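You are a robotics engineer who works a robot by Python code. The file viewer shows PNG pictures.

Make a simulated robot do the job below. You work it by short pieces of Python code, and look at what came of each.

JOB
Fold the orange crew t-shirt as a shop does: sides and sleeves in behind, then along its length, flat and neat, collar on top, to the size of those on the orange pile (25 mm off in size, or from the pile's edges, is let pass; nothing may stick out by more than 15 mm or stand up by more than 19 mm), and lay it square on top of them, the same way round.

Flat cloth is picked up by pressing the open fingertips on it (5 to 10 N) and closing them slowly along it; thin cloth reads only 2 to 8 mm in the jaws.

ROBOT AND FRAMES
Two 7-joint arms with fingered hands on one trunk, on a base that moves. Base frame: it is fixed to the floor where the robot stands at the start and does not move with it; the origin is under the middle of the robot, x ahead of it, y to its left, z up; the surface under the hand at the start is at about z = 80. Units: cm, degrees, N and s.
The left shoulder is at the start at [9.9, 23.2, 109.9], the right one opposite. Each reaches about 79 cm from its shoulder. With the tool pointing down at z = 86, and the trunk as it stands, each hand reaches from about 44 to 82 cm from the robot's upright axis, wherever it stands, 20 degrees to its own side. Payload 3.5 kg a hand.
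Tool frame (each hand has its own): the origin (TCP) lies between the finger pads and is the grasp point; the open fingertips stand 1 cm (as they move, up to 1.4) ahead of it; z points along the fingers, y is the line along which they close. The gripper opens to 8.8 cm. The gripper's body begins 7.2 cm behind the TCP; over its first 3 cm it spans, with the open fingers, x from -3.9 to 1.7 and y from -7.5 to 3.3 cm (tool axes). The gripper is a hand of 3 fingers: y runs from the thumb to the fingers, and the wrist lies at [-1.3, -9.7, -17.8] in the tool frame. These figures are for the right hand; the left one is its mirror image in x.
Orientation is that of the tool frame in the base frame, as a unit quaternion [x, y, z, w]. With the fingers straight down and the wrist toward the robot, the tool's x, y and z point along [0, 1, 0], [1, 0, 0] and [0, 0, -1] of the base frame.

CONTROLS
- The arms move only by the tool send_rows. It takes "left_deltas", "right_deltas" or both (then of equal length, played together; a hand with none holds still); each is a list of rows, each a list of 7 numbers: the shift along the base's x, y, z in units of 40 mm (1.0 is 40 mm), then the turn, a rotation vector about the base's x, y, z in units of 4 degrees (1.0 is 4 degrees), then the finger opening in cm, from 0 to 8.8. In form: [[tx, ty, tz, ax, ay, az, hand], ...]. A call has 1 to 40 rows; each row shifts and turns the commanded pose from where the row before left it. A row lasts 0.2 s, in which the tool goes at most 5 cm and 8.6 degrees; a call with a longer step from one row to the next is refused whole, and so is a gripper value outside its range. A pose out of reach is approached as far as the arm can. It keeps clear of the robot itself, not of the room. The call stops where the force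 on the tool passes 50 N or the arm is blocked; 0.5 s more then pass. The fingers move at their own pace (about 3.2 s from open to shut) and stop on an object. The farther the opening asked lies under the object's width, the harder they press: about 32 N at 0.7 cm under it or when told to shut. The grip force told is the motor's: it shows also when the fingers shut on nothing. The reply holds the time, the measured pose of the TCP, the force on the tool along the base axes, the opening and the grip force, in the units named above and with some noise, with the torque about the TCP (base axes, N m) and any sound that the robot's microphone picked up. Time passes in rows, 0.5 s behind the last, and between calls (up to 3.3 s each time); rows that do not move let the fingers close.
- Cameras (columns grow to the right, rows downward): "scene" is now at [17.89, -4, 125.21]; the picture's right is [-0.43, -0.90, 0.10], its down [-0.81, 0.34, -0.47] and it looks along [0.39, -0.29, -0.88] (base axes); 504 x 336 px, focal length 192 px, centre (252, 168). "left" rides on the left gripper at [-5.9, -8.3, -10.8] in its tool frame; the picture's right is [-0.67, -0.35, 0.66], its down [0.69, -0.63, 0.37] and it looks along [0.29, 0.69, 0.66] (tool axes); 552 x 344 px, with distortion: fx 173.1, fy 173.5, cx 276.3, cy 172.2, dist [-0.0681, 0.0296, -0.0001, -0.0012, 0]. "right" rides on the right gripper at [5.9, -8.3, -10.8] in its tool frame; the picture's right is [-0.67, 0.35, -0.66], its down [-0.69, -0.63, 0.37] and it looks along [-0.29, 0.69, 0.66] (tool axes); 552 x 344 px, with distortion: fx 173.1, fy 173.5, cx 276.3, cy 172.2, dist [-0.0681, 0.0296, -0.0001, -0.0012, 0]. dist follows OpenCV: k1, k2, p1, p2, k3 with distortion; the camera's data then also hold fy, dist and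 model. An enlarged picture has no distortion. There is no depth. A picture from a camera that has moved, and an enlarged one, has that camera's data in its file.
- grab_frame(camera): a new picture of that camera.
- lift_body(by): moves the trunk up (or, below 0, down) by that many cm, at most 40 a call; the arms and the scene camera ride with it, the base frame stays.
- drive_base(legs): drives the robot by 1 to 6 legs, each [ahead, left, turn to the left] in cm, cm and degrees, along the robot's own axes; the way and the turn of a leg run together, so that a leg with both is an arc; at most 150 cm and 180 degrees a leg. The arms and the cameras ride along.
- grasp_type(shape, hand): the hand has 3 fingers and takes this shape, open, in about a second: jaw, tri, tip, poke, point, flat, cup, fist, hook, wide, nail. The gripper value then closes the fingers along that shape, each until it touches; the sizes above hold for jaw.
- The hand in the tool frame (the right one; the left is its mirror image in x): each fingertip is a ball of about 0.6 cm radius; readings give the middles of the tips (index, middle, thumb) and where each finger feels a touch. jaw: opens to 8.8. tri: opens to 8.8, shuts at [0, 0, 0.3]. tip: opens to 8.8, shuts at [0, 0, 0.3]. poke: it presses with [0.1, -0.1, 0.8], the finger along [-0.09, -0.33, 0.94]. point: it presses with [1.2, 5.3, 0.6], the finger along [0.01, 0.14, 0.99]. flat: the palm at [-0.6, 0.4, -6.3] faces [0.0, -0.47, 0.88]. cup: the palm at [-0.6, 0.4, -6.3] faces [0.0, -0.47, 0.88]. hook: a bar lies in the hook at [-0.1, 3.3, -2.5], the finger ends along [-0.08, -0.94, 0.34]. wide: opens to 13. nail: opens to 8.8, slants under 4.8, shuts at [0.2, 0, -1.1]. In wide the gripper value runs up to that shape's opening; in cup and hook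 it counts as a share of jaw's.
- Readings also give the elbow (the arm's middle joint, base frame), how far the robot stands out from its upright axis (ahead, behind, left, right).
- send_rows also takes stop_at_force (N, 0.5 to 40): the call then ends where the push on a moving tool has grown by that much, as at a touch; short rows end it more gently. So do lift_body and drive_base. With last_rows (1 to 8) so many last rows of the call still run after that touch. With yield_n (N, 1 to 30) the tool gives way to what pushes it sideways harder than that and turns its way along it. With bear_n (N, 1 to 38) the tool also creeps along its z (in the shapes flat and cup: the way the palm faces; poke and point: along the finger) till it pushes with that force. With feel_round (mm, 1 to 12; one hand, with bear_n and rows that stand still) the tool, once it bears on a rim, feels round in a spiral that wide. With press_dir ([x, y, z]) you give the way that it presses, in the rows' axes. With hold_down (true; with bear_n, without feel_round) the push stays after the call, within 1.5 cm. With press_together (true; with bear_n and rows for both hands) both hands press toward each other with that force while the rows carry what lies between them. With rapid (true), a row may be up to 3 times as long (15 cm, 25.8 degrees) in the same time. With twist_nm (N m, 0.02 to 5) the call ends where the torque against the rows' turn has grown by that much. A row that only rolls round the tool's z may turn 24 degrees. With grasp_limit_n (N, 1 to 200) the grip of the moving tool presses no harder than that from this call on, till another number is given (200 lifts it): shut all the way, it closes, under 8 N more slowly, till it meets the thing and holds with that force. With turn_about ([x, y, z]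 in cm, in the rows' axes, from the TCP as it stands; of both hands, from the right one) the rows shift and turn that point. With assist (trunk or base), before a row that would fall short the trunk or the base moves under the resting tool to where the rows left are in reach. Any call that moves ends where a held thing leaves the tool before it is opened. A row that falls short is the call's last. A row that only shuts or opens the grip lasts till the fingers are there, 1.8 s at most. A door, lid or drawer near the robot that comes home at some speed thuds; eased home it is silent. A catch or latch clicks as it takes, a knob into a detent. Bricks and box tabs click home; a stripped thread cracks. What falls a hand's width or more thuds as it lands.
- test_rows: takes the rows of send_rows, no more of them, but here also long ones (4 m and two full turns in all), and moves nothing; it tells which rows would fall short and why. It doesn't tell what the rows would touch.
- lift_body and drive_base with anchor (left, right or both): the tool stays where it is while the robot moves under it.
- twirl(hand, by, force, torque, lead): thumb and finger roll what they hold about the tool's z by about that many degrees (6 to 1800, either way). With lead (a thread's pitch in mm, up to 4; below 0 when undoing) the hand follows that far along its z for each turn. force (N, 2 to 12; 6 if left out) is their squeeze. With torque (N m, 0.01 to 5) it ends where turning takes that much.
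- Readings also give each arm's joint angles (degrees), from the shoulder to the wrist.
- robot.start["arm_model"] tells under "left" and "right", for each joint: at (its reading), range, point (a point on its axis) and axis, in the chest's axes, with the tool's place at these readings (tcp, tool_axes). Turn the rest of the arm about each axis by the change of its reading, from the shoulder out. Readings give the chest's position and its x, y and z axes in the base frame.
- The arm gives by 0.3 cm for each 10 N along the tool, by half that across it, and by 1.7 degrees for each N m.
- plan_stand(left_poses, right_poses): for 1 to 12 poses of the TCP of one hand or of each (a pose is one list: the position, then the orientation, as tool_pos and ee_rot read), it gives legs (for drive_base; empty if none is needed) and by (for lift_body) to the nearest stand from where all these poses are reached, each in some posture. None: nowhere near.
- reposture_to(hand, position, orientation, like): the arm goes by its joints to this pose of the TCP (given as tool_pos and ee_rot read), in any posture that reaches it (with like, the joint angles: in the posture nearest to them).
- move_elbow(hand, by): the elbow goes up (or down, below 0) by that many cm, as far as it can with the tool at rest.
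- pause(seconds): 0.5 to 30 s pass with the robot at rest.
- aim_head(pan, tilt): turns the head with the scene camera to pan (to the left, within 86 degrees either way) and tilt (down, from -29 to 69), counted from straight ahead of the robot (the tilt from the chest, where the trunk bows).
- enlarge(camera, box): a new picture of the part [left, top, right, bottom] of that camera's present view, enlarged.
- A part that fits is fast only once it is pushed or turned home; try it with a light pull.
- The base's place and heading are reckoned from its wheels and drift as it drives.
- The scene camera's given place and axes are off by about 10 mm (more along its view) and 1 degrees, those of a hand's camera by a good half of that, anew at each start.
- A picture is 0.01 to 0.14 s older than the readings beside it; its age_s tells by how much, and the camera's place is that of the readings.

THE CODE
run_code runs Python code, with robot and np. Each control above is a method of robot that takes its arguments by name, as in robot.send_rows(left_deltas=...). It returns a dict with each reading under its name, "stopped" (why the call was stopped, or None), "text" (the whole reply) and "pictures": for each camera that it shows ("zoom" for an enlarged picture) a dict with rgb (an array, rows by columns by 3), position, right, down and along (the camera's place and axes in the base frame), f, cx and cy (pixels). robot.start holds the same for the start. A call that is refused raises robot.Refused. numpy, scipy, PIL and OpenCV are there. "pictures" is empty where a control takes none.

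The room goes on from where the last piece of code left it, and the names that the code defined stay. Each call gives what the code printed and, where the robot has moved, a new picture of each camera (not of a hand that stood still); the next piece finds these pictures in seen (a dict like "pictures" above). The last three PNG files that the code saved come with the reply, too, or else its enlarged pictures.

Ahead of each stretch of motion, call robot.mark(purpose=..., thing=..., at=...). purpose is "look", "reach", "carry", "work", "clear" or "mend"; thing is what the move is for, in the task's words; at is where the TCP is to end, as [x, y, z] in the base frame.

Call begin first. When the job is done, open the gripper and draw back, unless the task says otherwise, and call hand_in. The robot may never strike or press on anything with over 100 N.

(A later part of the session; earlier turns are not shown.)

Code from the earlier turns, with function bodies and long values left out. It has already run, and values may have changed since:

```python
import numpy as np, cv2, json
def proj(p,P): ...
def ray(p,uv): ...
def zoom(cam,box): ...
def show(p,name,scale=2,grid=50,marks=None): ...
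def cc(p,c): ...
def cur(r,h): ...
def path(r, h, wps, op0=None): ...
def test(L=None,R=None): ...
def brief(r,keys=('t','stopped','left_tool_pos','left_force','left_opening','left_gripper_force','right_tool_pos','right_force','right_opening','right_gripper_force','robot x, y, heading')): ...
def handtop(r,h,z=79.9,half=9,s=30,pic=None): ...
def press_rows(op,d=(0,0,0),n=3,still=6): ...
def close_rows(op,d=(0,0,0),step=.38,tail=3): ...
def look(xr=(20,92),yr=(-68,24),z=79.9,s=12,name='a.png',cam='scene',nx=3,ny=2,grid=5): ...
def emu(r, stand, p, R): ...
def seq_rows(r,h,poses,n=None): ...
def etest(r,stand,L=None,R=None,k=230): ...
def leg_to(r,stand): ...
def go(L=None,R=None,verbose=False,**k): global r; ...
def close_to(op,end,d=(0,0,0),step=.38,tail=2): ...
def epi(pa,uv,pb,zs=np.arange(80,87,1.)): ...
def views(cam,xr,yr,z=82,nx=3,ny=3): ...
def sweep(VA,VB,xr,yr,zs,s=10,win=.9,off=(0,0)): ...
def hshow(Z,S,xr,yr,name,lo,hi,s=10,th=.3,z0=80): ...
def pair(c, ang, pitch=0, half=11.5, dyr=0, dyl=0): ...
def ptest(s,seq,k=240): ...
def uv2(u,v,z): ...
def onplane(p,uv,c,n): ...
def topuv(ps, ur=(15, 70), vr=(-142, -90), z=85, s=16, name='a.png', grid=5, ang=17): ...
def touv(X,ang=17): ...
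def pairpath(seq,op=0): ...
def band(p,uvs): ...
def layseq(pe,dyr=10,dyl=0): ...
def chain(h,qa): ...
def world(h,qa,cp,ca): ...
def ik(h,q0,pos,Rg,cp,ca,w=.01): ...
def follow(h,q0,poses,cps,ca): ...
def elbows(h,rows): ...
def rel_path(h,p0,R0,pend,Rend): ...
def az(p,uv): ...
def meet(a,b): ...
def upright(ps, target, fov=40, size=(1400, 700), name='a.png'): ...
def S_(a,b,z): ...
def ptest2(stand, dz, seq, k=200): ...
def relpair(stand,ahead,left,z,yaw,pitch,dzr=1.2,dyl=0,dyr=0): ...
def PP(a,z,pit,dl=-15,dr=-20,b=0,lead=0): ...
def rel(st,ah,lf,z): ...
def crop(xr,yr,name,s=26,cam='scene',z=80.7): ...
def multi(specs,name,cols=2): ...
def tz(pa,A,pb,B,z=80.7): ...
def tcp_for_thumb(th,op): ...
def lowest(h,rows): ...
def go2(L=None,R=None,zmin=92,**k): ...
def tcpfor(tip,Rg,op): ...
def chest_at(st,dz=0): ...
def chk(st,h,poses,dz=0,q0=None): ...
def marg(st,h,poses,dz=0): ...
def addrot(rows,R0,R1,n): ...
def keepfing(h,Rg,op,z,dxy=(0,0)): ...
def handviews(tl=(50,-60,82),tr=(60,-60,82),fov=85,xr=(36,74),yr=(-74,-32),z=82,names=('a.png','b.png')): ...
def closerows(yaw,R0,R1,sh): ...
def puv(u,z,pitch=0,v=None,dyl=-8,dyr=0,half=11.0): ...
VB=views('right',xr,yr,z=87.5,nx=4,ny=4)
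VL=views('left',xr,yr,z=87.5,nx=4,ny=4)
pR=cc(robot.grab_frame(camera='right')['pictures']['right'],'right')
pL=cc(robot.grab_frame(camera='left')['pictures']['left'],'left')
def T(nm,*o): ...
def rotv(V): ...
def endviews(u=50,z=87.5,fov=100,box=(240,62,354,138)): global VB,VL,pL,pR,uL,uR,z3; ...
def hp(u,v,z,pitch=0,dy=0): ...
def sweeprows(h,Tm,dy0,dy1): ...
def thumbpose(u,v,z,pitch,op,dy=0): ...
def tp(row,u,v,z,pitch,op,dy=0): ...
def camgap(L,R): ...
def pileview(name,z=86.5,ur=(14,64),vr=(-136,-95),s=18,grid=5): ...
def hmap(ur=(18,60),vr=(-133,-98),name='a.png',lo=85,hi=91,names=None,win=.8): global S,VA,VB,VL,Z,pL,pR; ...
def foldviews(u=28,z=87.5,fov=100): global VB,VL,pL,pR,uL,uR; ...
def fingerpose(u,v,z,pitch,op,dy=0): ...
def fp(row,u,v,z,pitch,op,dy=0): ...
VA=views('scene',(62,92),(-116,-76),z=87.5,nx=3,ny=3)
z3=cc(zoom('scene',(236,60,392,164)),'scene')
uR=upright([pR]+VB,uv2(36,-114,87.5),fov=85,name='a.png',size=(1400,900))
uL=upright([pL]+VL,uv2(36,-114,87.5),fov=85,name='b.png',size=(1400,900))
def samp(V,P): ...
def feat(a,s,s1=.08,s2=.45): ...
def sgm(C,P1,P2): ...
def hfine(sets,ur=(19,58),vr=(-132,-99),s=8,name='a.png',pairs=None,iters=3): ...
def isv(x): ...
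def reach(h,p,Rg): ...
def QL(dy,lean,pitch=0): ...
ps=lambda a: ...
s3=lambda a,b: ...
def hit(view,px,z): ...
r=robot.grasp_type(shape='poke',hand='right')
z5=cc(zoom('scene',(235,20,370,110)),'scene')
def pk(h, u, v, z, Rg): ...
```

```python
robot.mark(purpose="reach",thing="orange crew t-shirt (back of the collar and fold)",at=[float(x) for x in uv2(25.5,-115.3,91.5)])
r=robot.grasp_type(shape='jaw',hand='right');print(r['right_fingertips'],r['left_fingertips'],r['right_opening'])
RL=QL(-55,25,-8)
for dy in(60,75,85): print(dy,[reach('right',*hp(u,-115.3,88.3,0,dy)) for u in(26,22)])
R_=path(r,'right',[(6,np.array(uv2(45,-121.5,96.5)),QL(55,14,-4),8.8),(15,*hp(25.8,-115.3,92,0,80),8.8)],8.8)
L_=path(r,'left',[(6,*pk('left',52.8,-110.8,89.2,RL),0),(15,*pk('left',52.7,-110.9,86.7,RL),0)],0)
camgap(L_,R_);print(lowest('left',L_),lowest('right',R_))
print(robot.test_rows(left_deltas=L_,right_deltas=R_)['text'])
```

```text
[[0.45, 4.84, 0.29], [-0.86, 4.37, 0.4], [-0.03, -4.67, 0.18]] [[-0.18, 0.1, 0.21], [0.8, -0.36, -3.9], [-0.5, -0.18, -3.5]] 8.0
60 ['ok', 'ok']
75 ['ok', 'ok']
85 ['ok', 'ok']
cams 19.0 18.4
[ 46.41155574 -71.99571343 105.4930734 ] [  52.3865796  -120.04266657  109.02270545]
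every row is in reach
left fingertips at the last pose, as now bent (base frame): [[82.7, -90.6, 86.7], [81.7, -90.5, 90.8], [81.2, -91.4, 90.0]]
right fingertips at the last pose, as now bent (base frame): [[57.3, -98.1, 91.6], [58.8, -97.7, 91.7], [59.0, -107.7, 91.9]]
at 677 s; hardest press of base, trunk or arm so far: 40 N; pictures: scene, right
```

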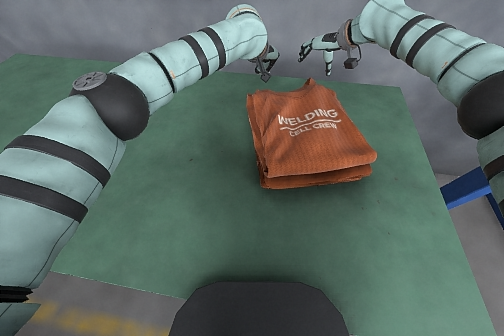

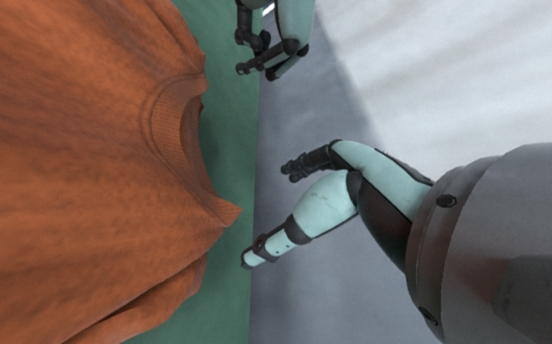

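```python
R_=path(r,'right',[(10,np.array(uv2(47,-125,95)),QL(55,14,-4),8.8)],8.8)
L_=path(r,'left',[(5,*pk('left',52.8,-110.8,88.6,RL),0),(10,*pk('left',52.7,-110.9,86.6,RL),0)],0)+[[0]*7]*2
R_=R_+[[0,0,0,0,0,0,8.8]]*2
camgap(L_,R_)
go2(L_,R_)
print(r['left_fingertips'],r.get('left_mean force'),[k for k in r if 'touch' in k or 'feel' in k])
endviews(u=52,fov=70)
u5=upright([pR]+VB,uv2(53,-111,87),fov=35,name='a.png',size=(1300,800))
```

```text
cams 18.9 17.9
t: 680.2 | stopped: None | left_tool_pos: [82.79, -90.53, 86.88] | left_force: [1.4, 0.4, 1.8] | left_opening: 0.0 | left_gripper_force: 0.0 | right_tool_pos: [81.44, -105.76, 94.95] | right_force: [0.4, -0.2, -0.7] | right_opening: 8.21 | right_gripper_force: 0.1 | robot x, y, heading: [9.24, -93.57, 7.4]
elbows [46.3, -71.4, 105.5] [49.6, -128.3, 111.9]
[[-0.21, -0.02, 0.07], [0.8, -0.36, -3.9], [-0.5, -0.18, -3.5]] [0.97, 0.35, 1.69] []
at 680 s; hardest press of base, trunk or arm so far: 40 N; pictures: scene, right, left, b.png, c.png, a.png
```

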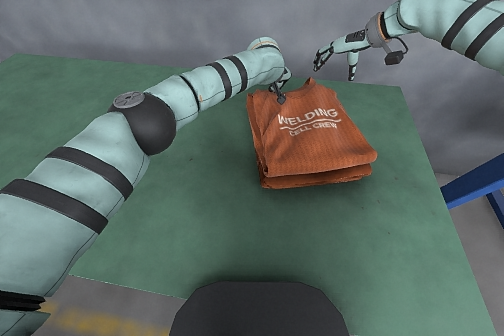

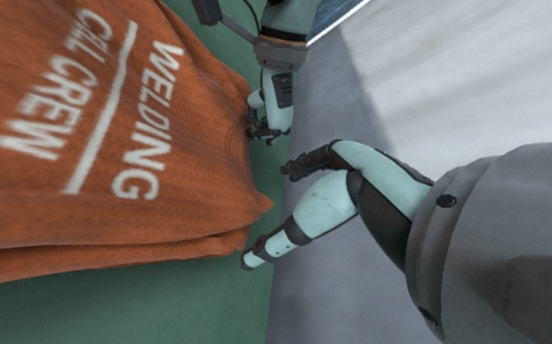

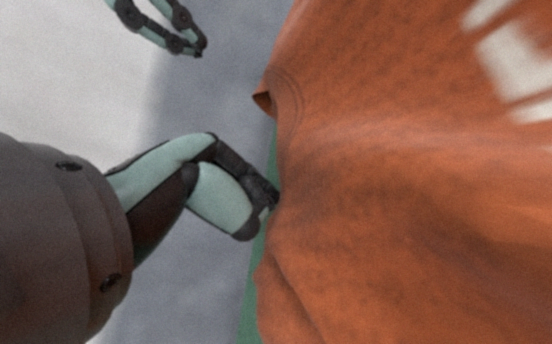

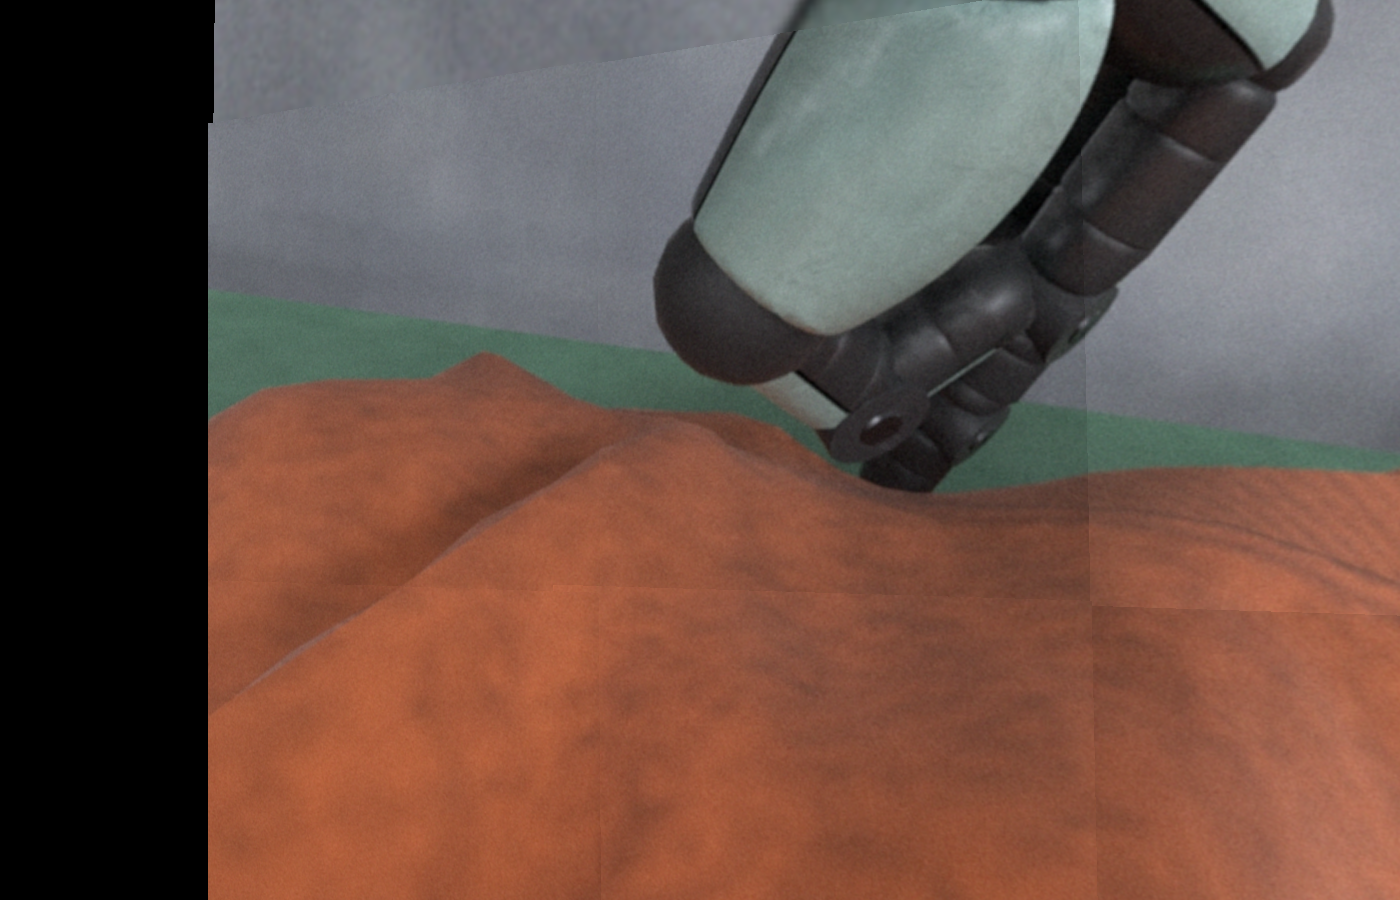

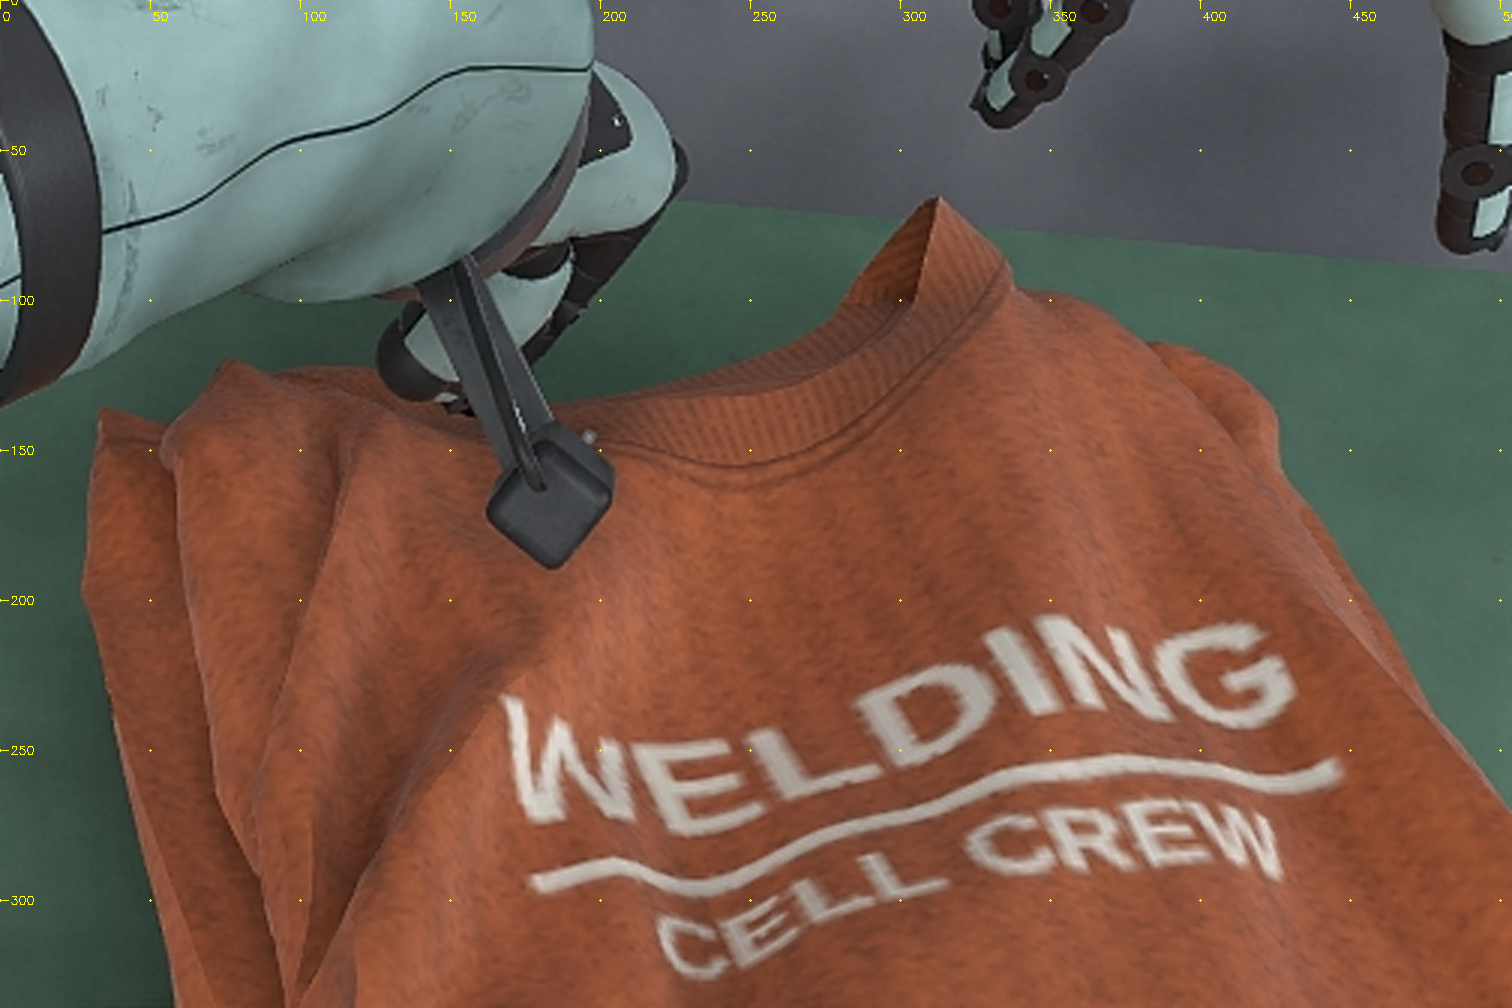

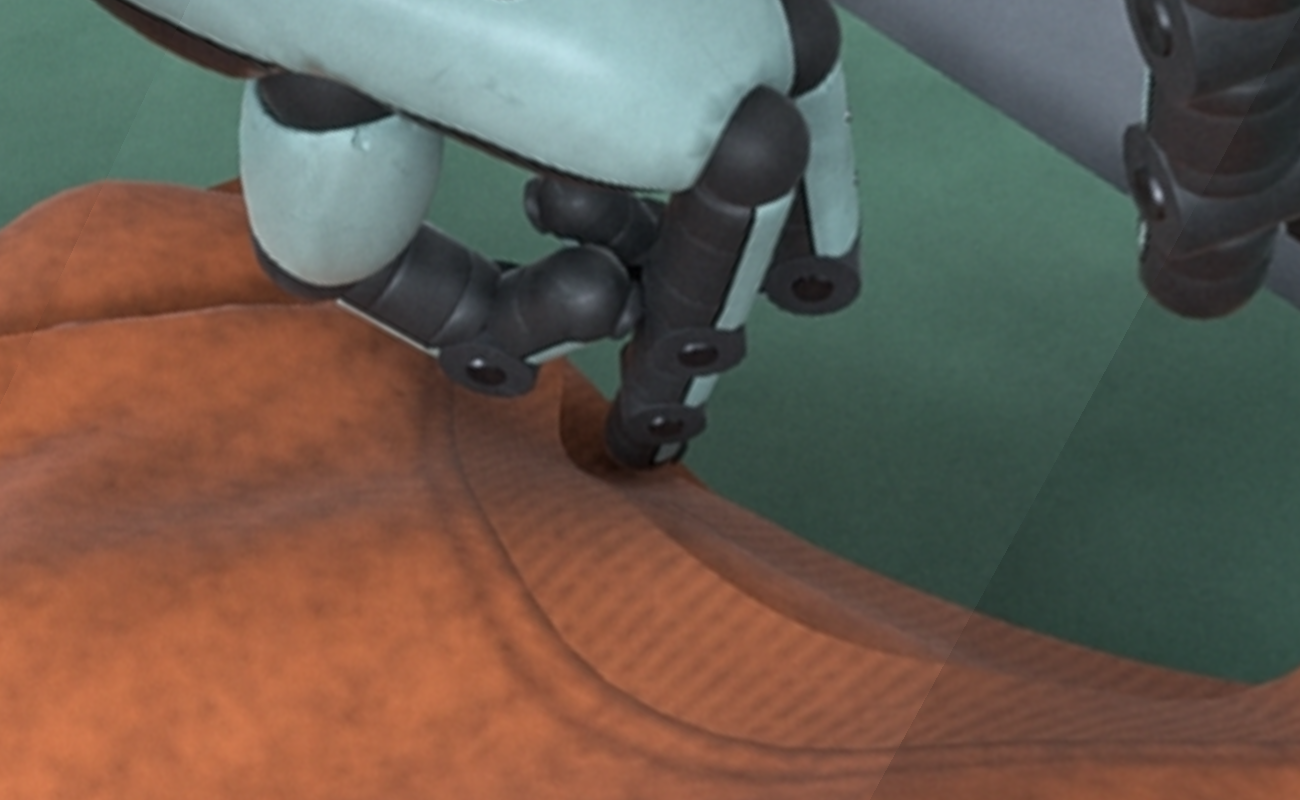

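```python
robot.mark(purpose="work",thing="orange crew t-shirt (back of the collar)",at=[float(x) for x in cur(r,'left')[0]+np.array(uv2(1.4,.3,-.3))])
R_=path(r,'right',[(6,np.array(uv2(34,-122,95)),QL(68,6,-2),8.8),(12,*hp(25.8,-115.3,91.5,0,82),8.8)],8.8)
pl0,Rl0=cur(r,'left')
L_=path(r,'left',[(12,pl0+np.array(uv2(1.4,.3,-.25)),Rl0,0)],0)
camgap(L_,R_)
go2(L_,R_)
print(r['left_fingertips'],touv(cur(r,'left')[0]))
V=pileview('a.png',z=87.5)
VB=views('right',(48,92),(-122,-76),z=87.5,nx=4,ny=4);pR=cc(robot.grab_frame(camera='right')['pictures']['right'],'right')
uR=upright([pR]+VB,uv2(32,-112,87),fov=100,name='b.png',size=(1400,900))
z3=cc(zoom('scene',(240,62,354,138)),'scene');show(z3,'c.png',3,grid=50)
```

```text
cams 22.3 22.3
t: 683.0 | stopped: None | left_tool_pos: [84.05, -89.86, 86.65] | left_force: [0.4, -1.0, 1.2] | left_opening: 0.0 | left_gripper_force: 0.0 | right_tool_pos: [58.32, -102.78, 91.53] | right_force: [0.8, -1.8, -0.2] | right_opening: 8.21 | right_gripper_force: 0.0 | robot x, y, heading: [9.24, -93.57, 7.4]
elbows [46.1, -73.3, 105.4] [44.6, -135.6, 113.0]
[[-0.14, 0.4, 0.4], [0.8, -0.36, -3.9], [-0.5, -0.18, -3.5]] [  54.10489335 -110.50738715   86.65      ]
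at 684 s; hardest press of base, trunk or arm so far: 40 N; pictures: scene, right, left, a.png, b.png, c.png
```

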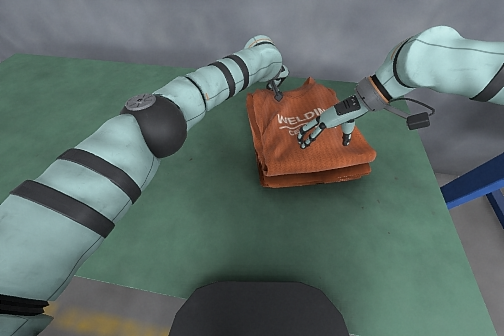

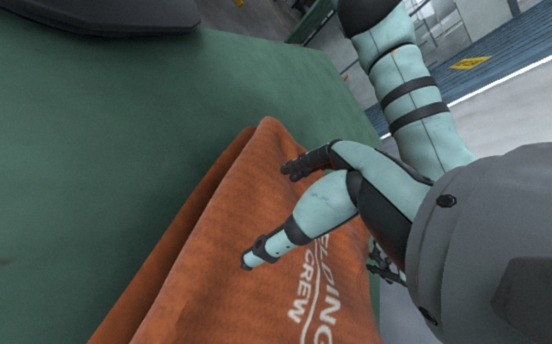

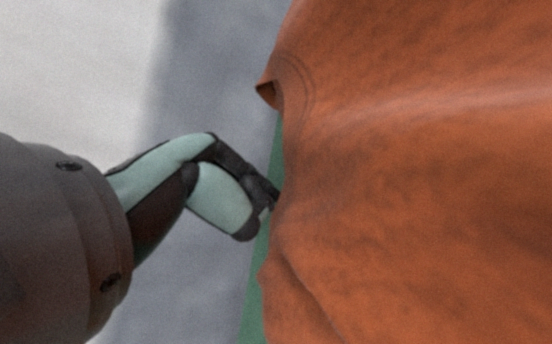

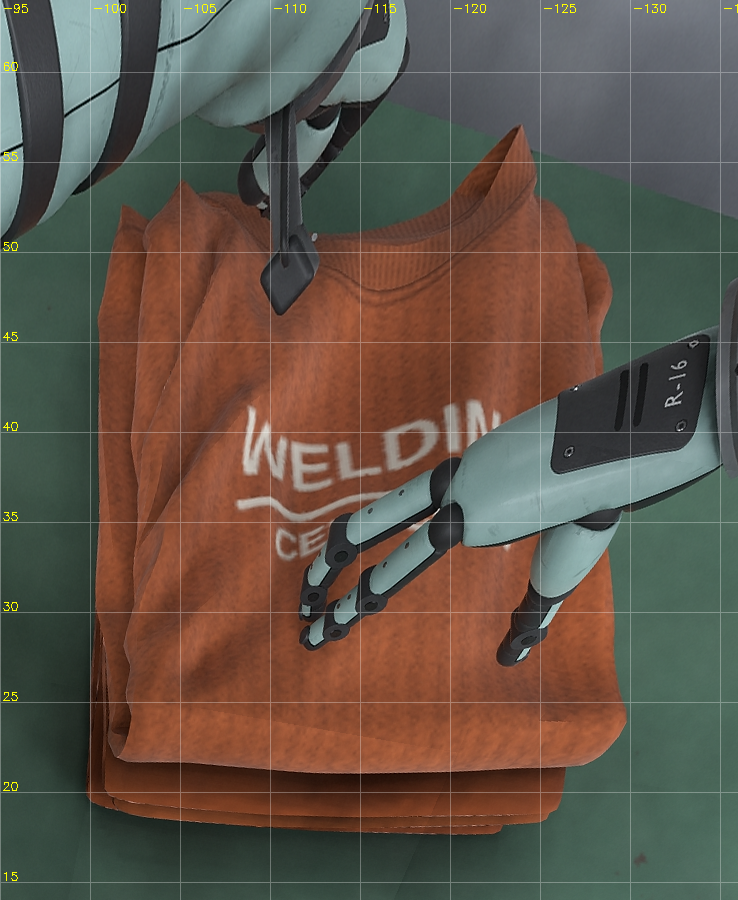

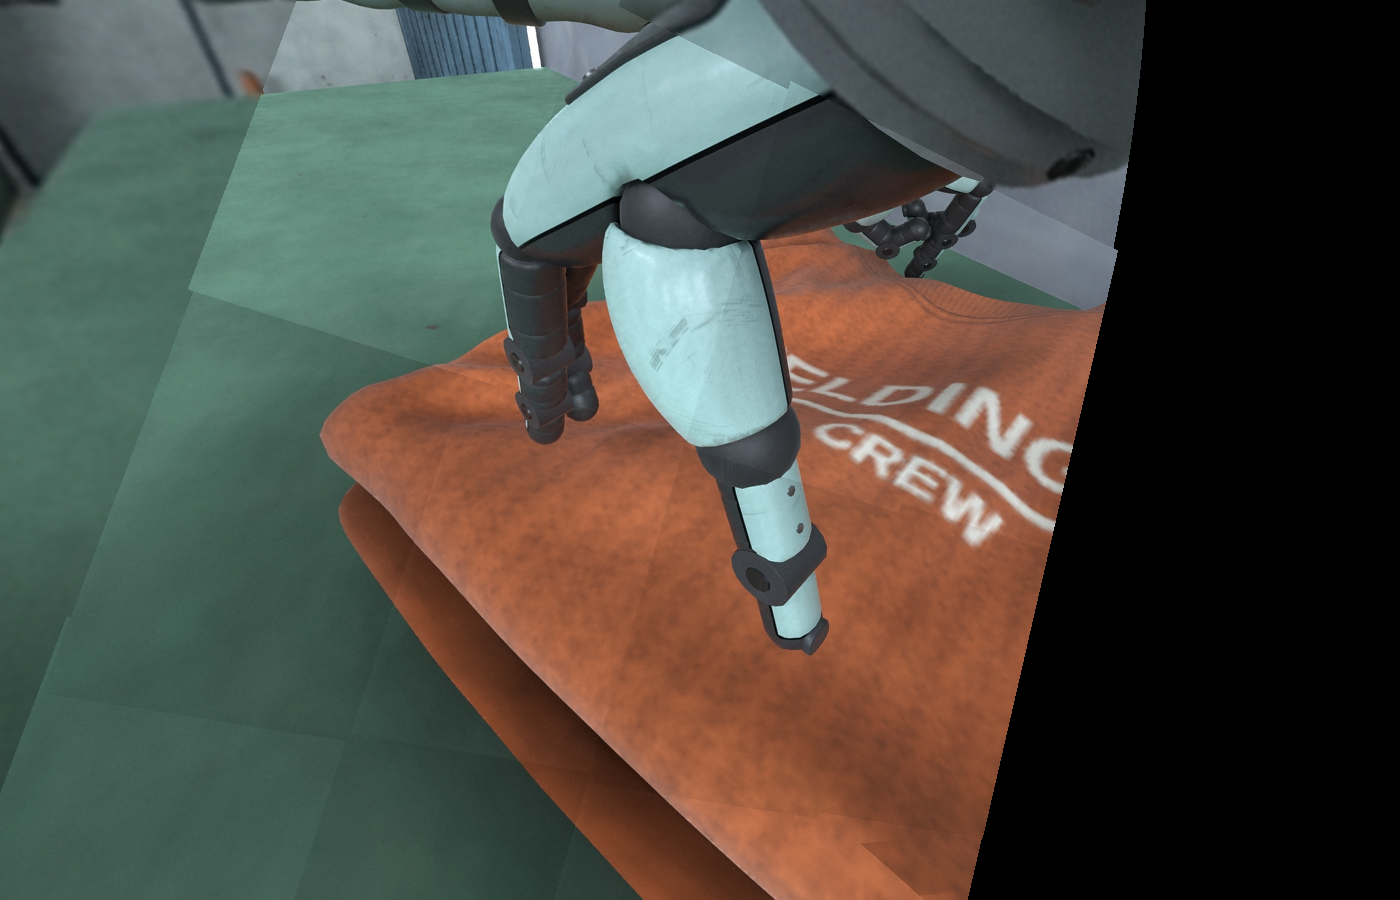

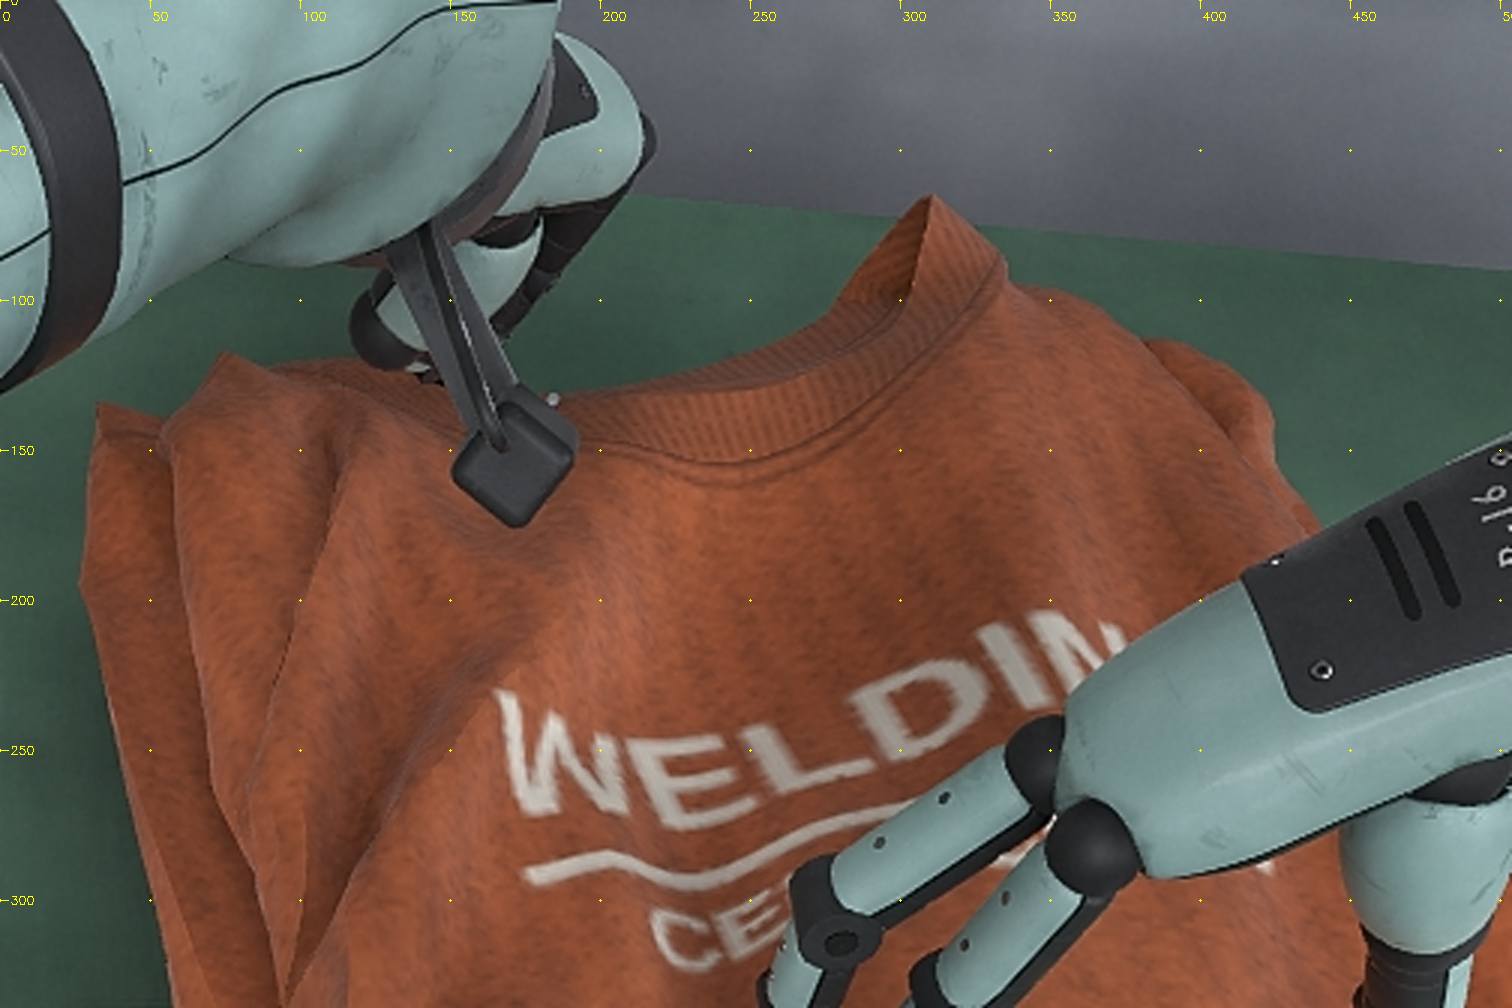

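```python
robot.mark(purpose="work",thing="orange crew t-shirt (smoothing the front toward the fold)",at=[float(x) for x in uv2(23.3,-115.3,88.3)])
R_=path(r,'right',[(5,*hp(25.8,-115.3,88.6,0,82),8.8),(7,*hp(25.6,-115.3,88.3,0,82),8.8),(15,*hp(23.3,-115.3,88.25,0,82),8.8)],8.8)+[[0,0,0,0,0,0,8.8]]*2
go2(None,R_)
print(r['right_fingertips'],r.get('right_mean force'))
def look2():
    global V,VB,pR,uR,z3
    V=pileview('a.png',z=87.5)
    VB=views('right',(48,92),(-122,-76),z=87.5,nx=4,ny=4);pR=cc(robot.grab_frame(camera='right')['pictures']['right'],'right')
    uR=upright([pR]+VB,uv2(28,-112,87),fov=100,name='b.png',size=(1400,900))
    z3=cc(zoom('scene',(225,70,405,190)),'scene');show(z3,'c.png',3,grid=50)
look2()
```

```text
t: 687.8 | stopped: None | left_tool_pos: [84.04, -89.86, 86.66] | left_force: [0.3, -0.9, 1.3] | left_opening: 0.0 | left_gripper_force: 0.0 | right_tool_pos: [56.05, -103.39, 88.27] | right_force: [-0.1, 0.8, 0.0] | right_opening: 8.05 | right_gripper_force: 0.0 | robot x, y, heading: [9.24, -93.57, 7.4]
elbows [46.1, -73.2, 105.4] [43.7, -136.8, 111.7]
[[0.53, 4.71, 0.29], [-0.96, 4.9, 0.28], [-0.03, -5.04, 0.12]] [0.04, 0.83, 0.05]
at 693 s; hardest press of base, trunk or arm so far: 40 N; pictures: scene, right, a.png, b.png, c.png
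```

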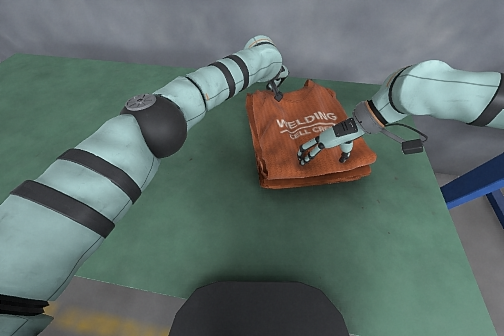

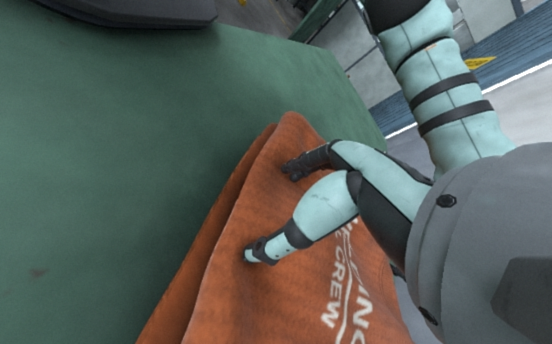

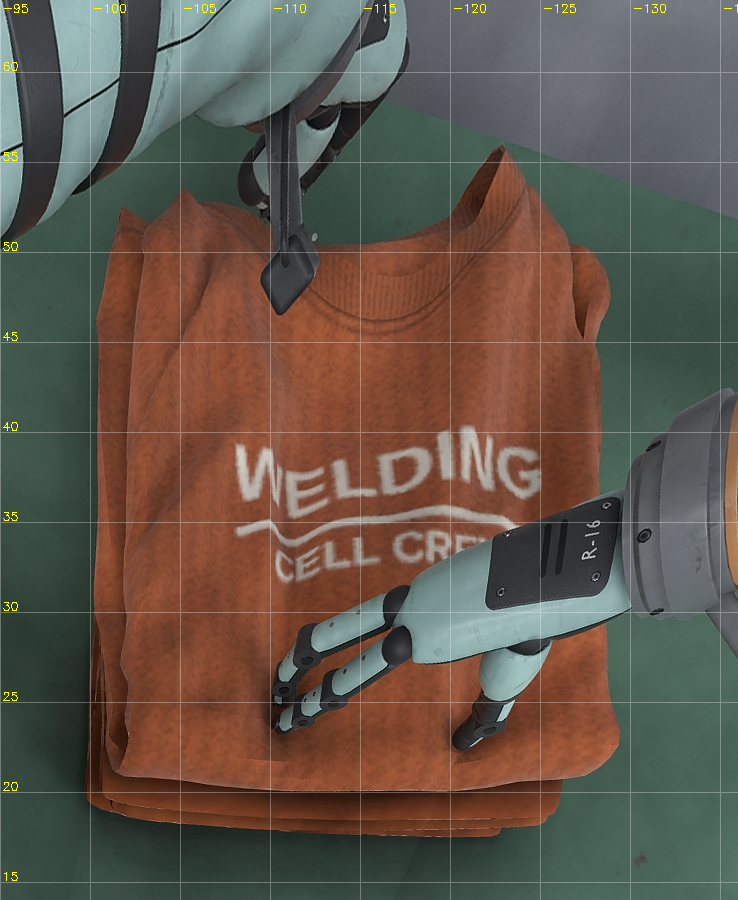

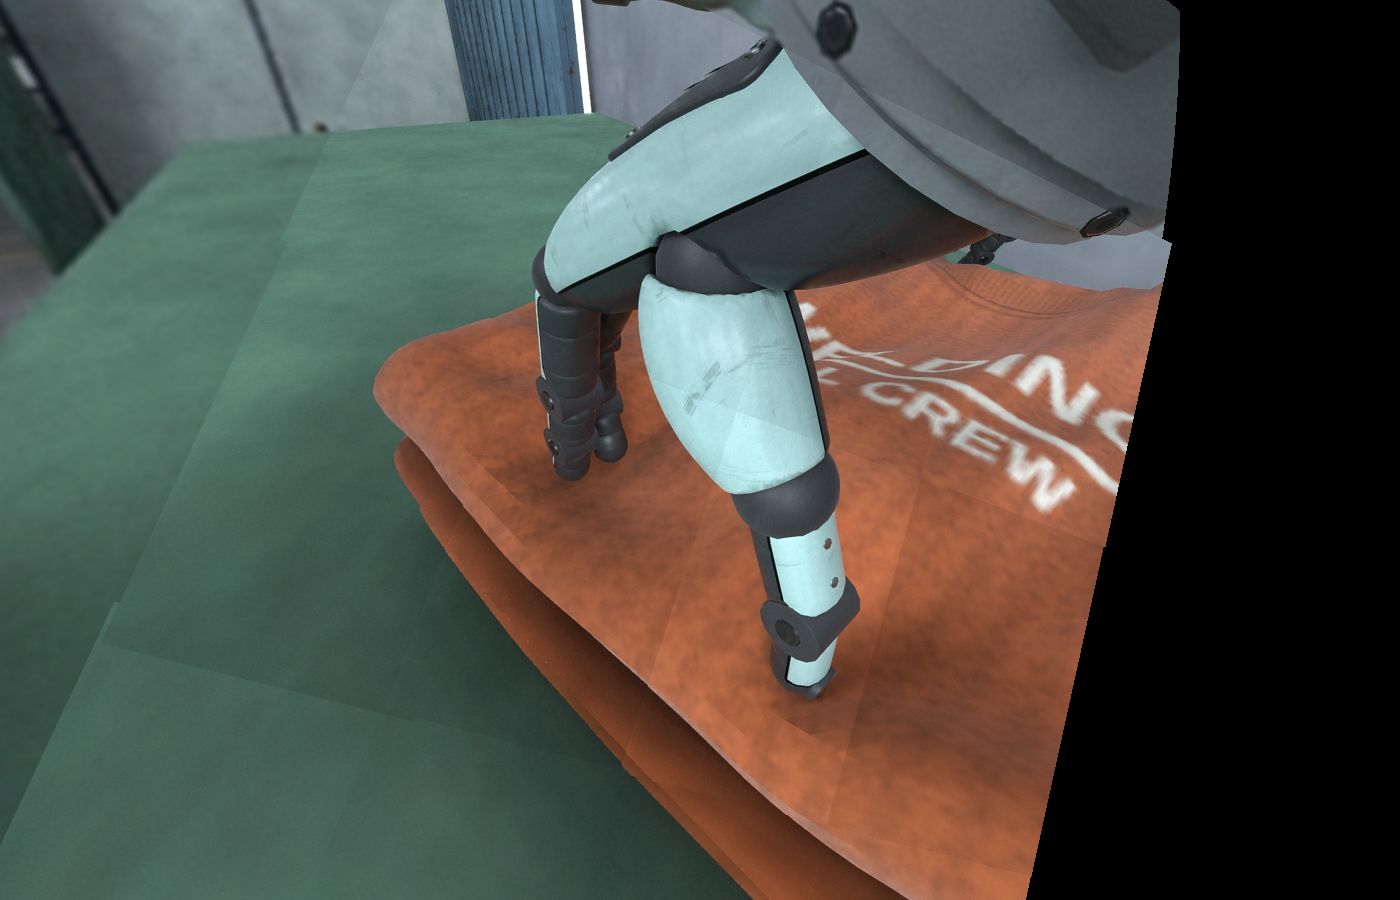

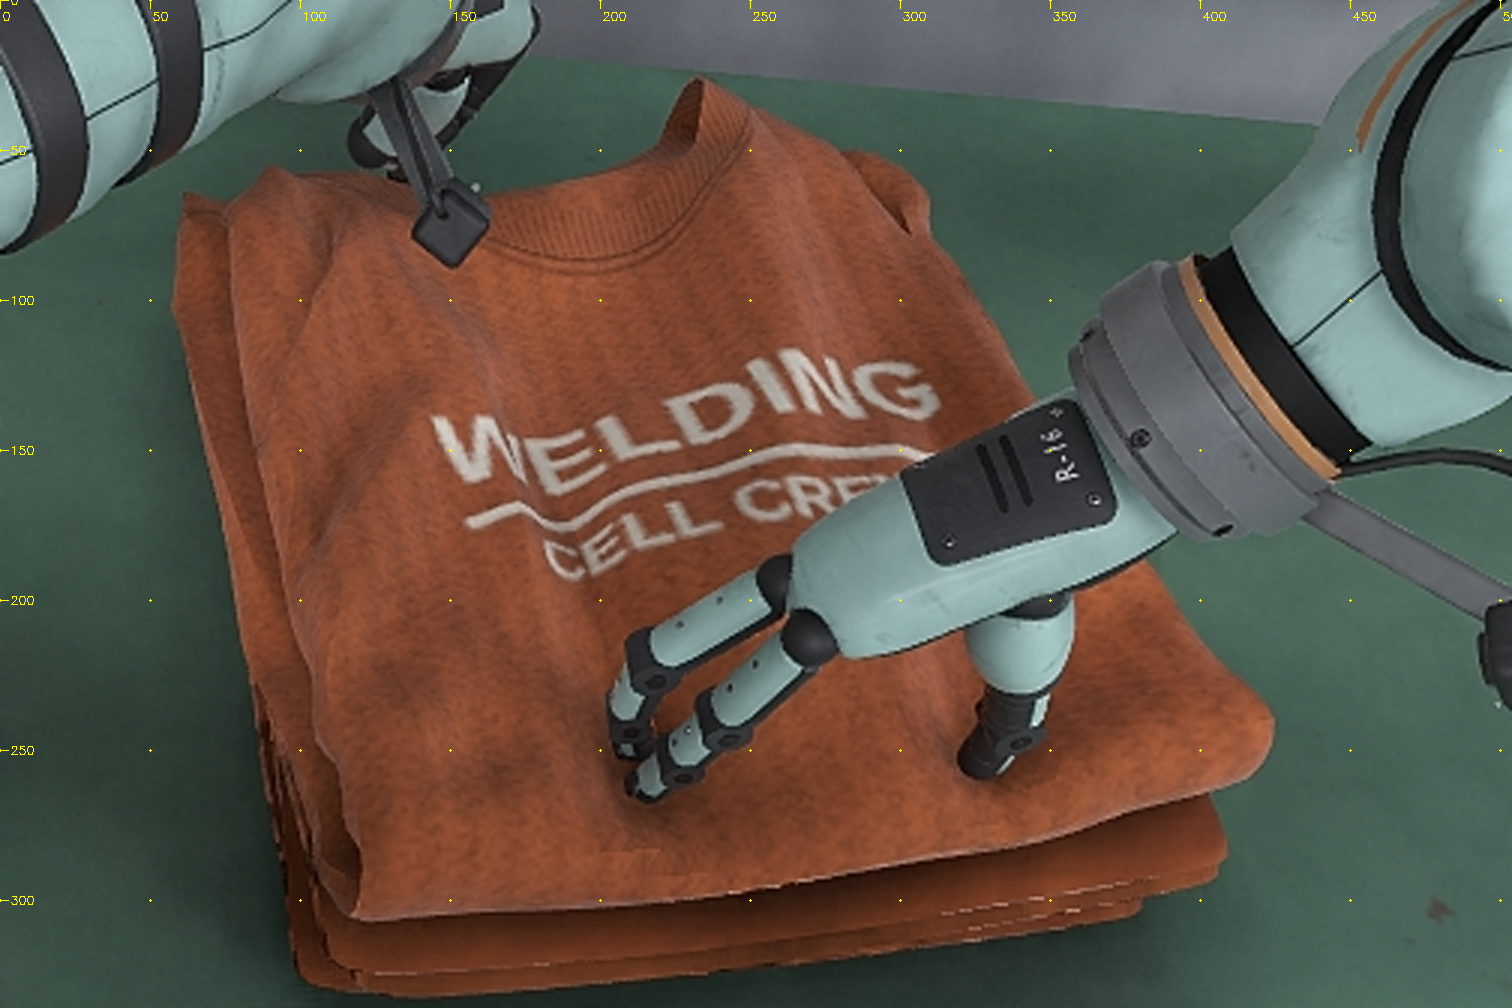

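```python
eR=hp(29,-128.5,99.5,0,12)
robot.mark(purpose="clear",thing="orange crew t-shirt",at=[float(x) for x in eR[0]])
pl0,Rl0=cur(r,'left')
R_=path(r,'right',[(4,*hp(23.1,-115.4,90.8,0,82),8.8),(8,*hp(25,-120,96,0,58),6),(15,*eR,2.4)],8.8)
L_=path(r,'left',[(4,pl0+np.array(uv2(.4,0,2.2)),Rl0,0),(15,pl0+np.array(uv2(1.5,3.5,11)),QL(-35,14,-5),0)],0)
camgap(L_,R_)
go2(L_,R_)
def allviews():
    global VA,VB,VL,pR,pL,pS
    xr=(48,92);yr=(-122,-76)
    VA=views('scene',xr,yr,z=87.5,nx=3,ny=3);VB=views('right',xr,yr,z=87.5,nx=4,ny=4);VL=views('left',xr,yr,z=87.5,nx=4,ny=4)
    pR=cc(robot.grab_frame(camera='right')['pictures']['right'],'right');pL=cc(robot.grab_frame(camera='left')['pictures']['left'],'left')
allviews()
Zf,Sf=hfine([VA,[pL]+VL,[pR]+VB],name='a.png')
uL=upright([pL]+VL,uv2(52,-113,87),fov=80,name='b.png',size=(1400,900))
topuv([pR]+VB,ur=(16,60),vr=(-133,-98),z=88,s=20,name='c.png')
```

```text
cams 29.2 29.2
t: 697.4 | stopped: None | left_tool_pos: [84.38, -85.9, 97.63] | left_force: [-0.5, 0.1, -2.2] | left_opening: 0.0 | left_gripper_force: 0.1 | right_tool_pos: [65.31, -114.38, 99.5] | right_force: [0.1, -0.4, -0.4] | right_opening: 2.38 | right_gripper_force: 0.1 | robot x, y, heading: [9.24, -93.57, 7.4]
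elbows [46.5, -71.3, 111.2] [36.8, -140.6, 118.3]
pct 5,25,50,75,95,99.5 [-0.1   2.18  3.1   3.61  4.07  4.5 ]
at 697 s; hardest press of base, trunk or arm so far: 40 N; pictures: scene, right, left, a.png, b.png, c.png
```

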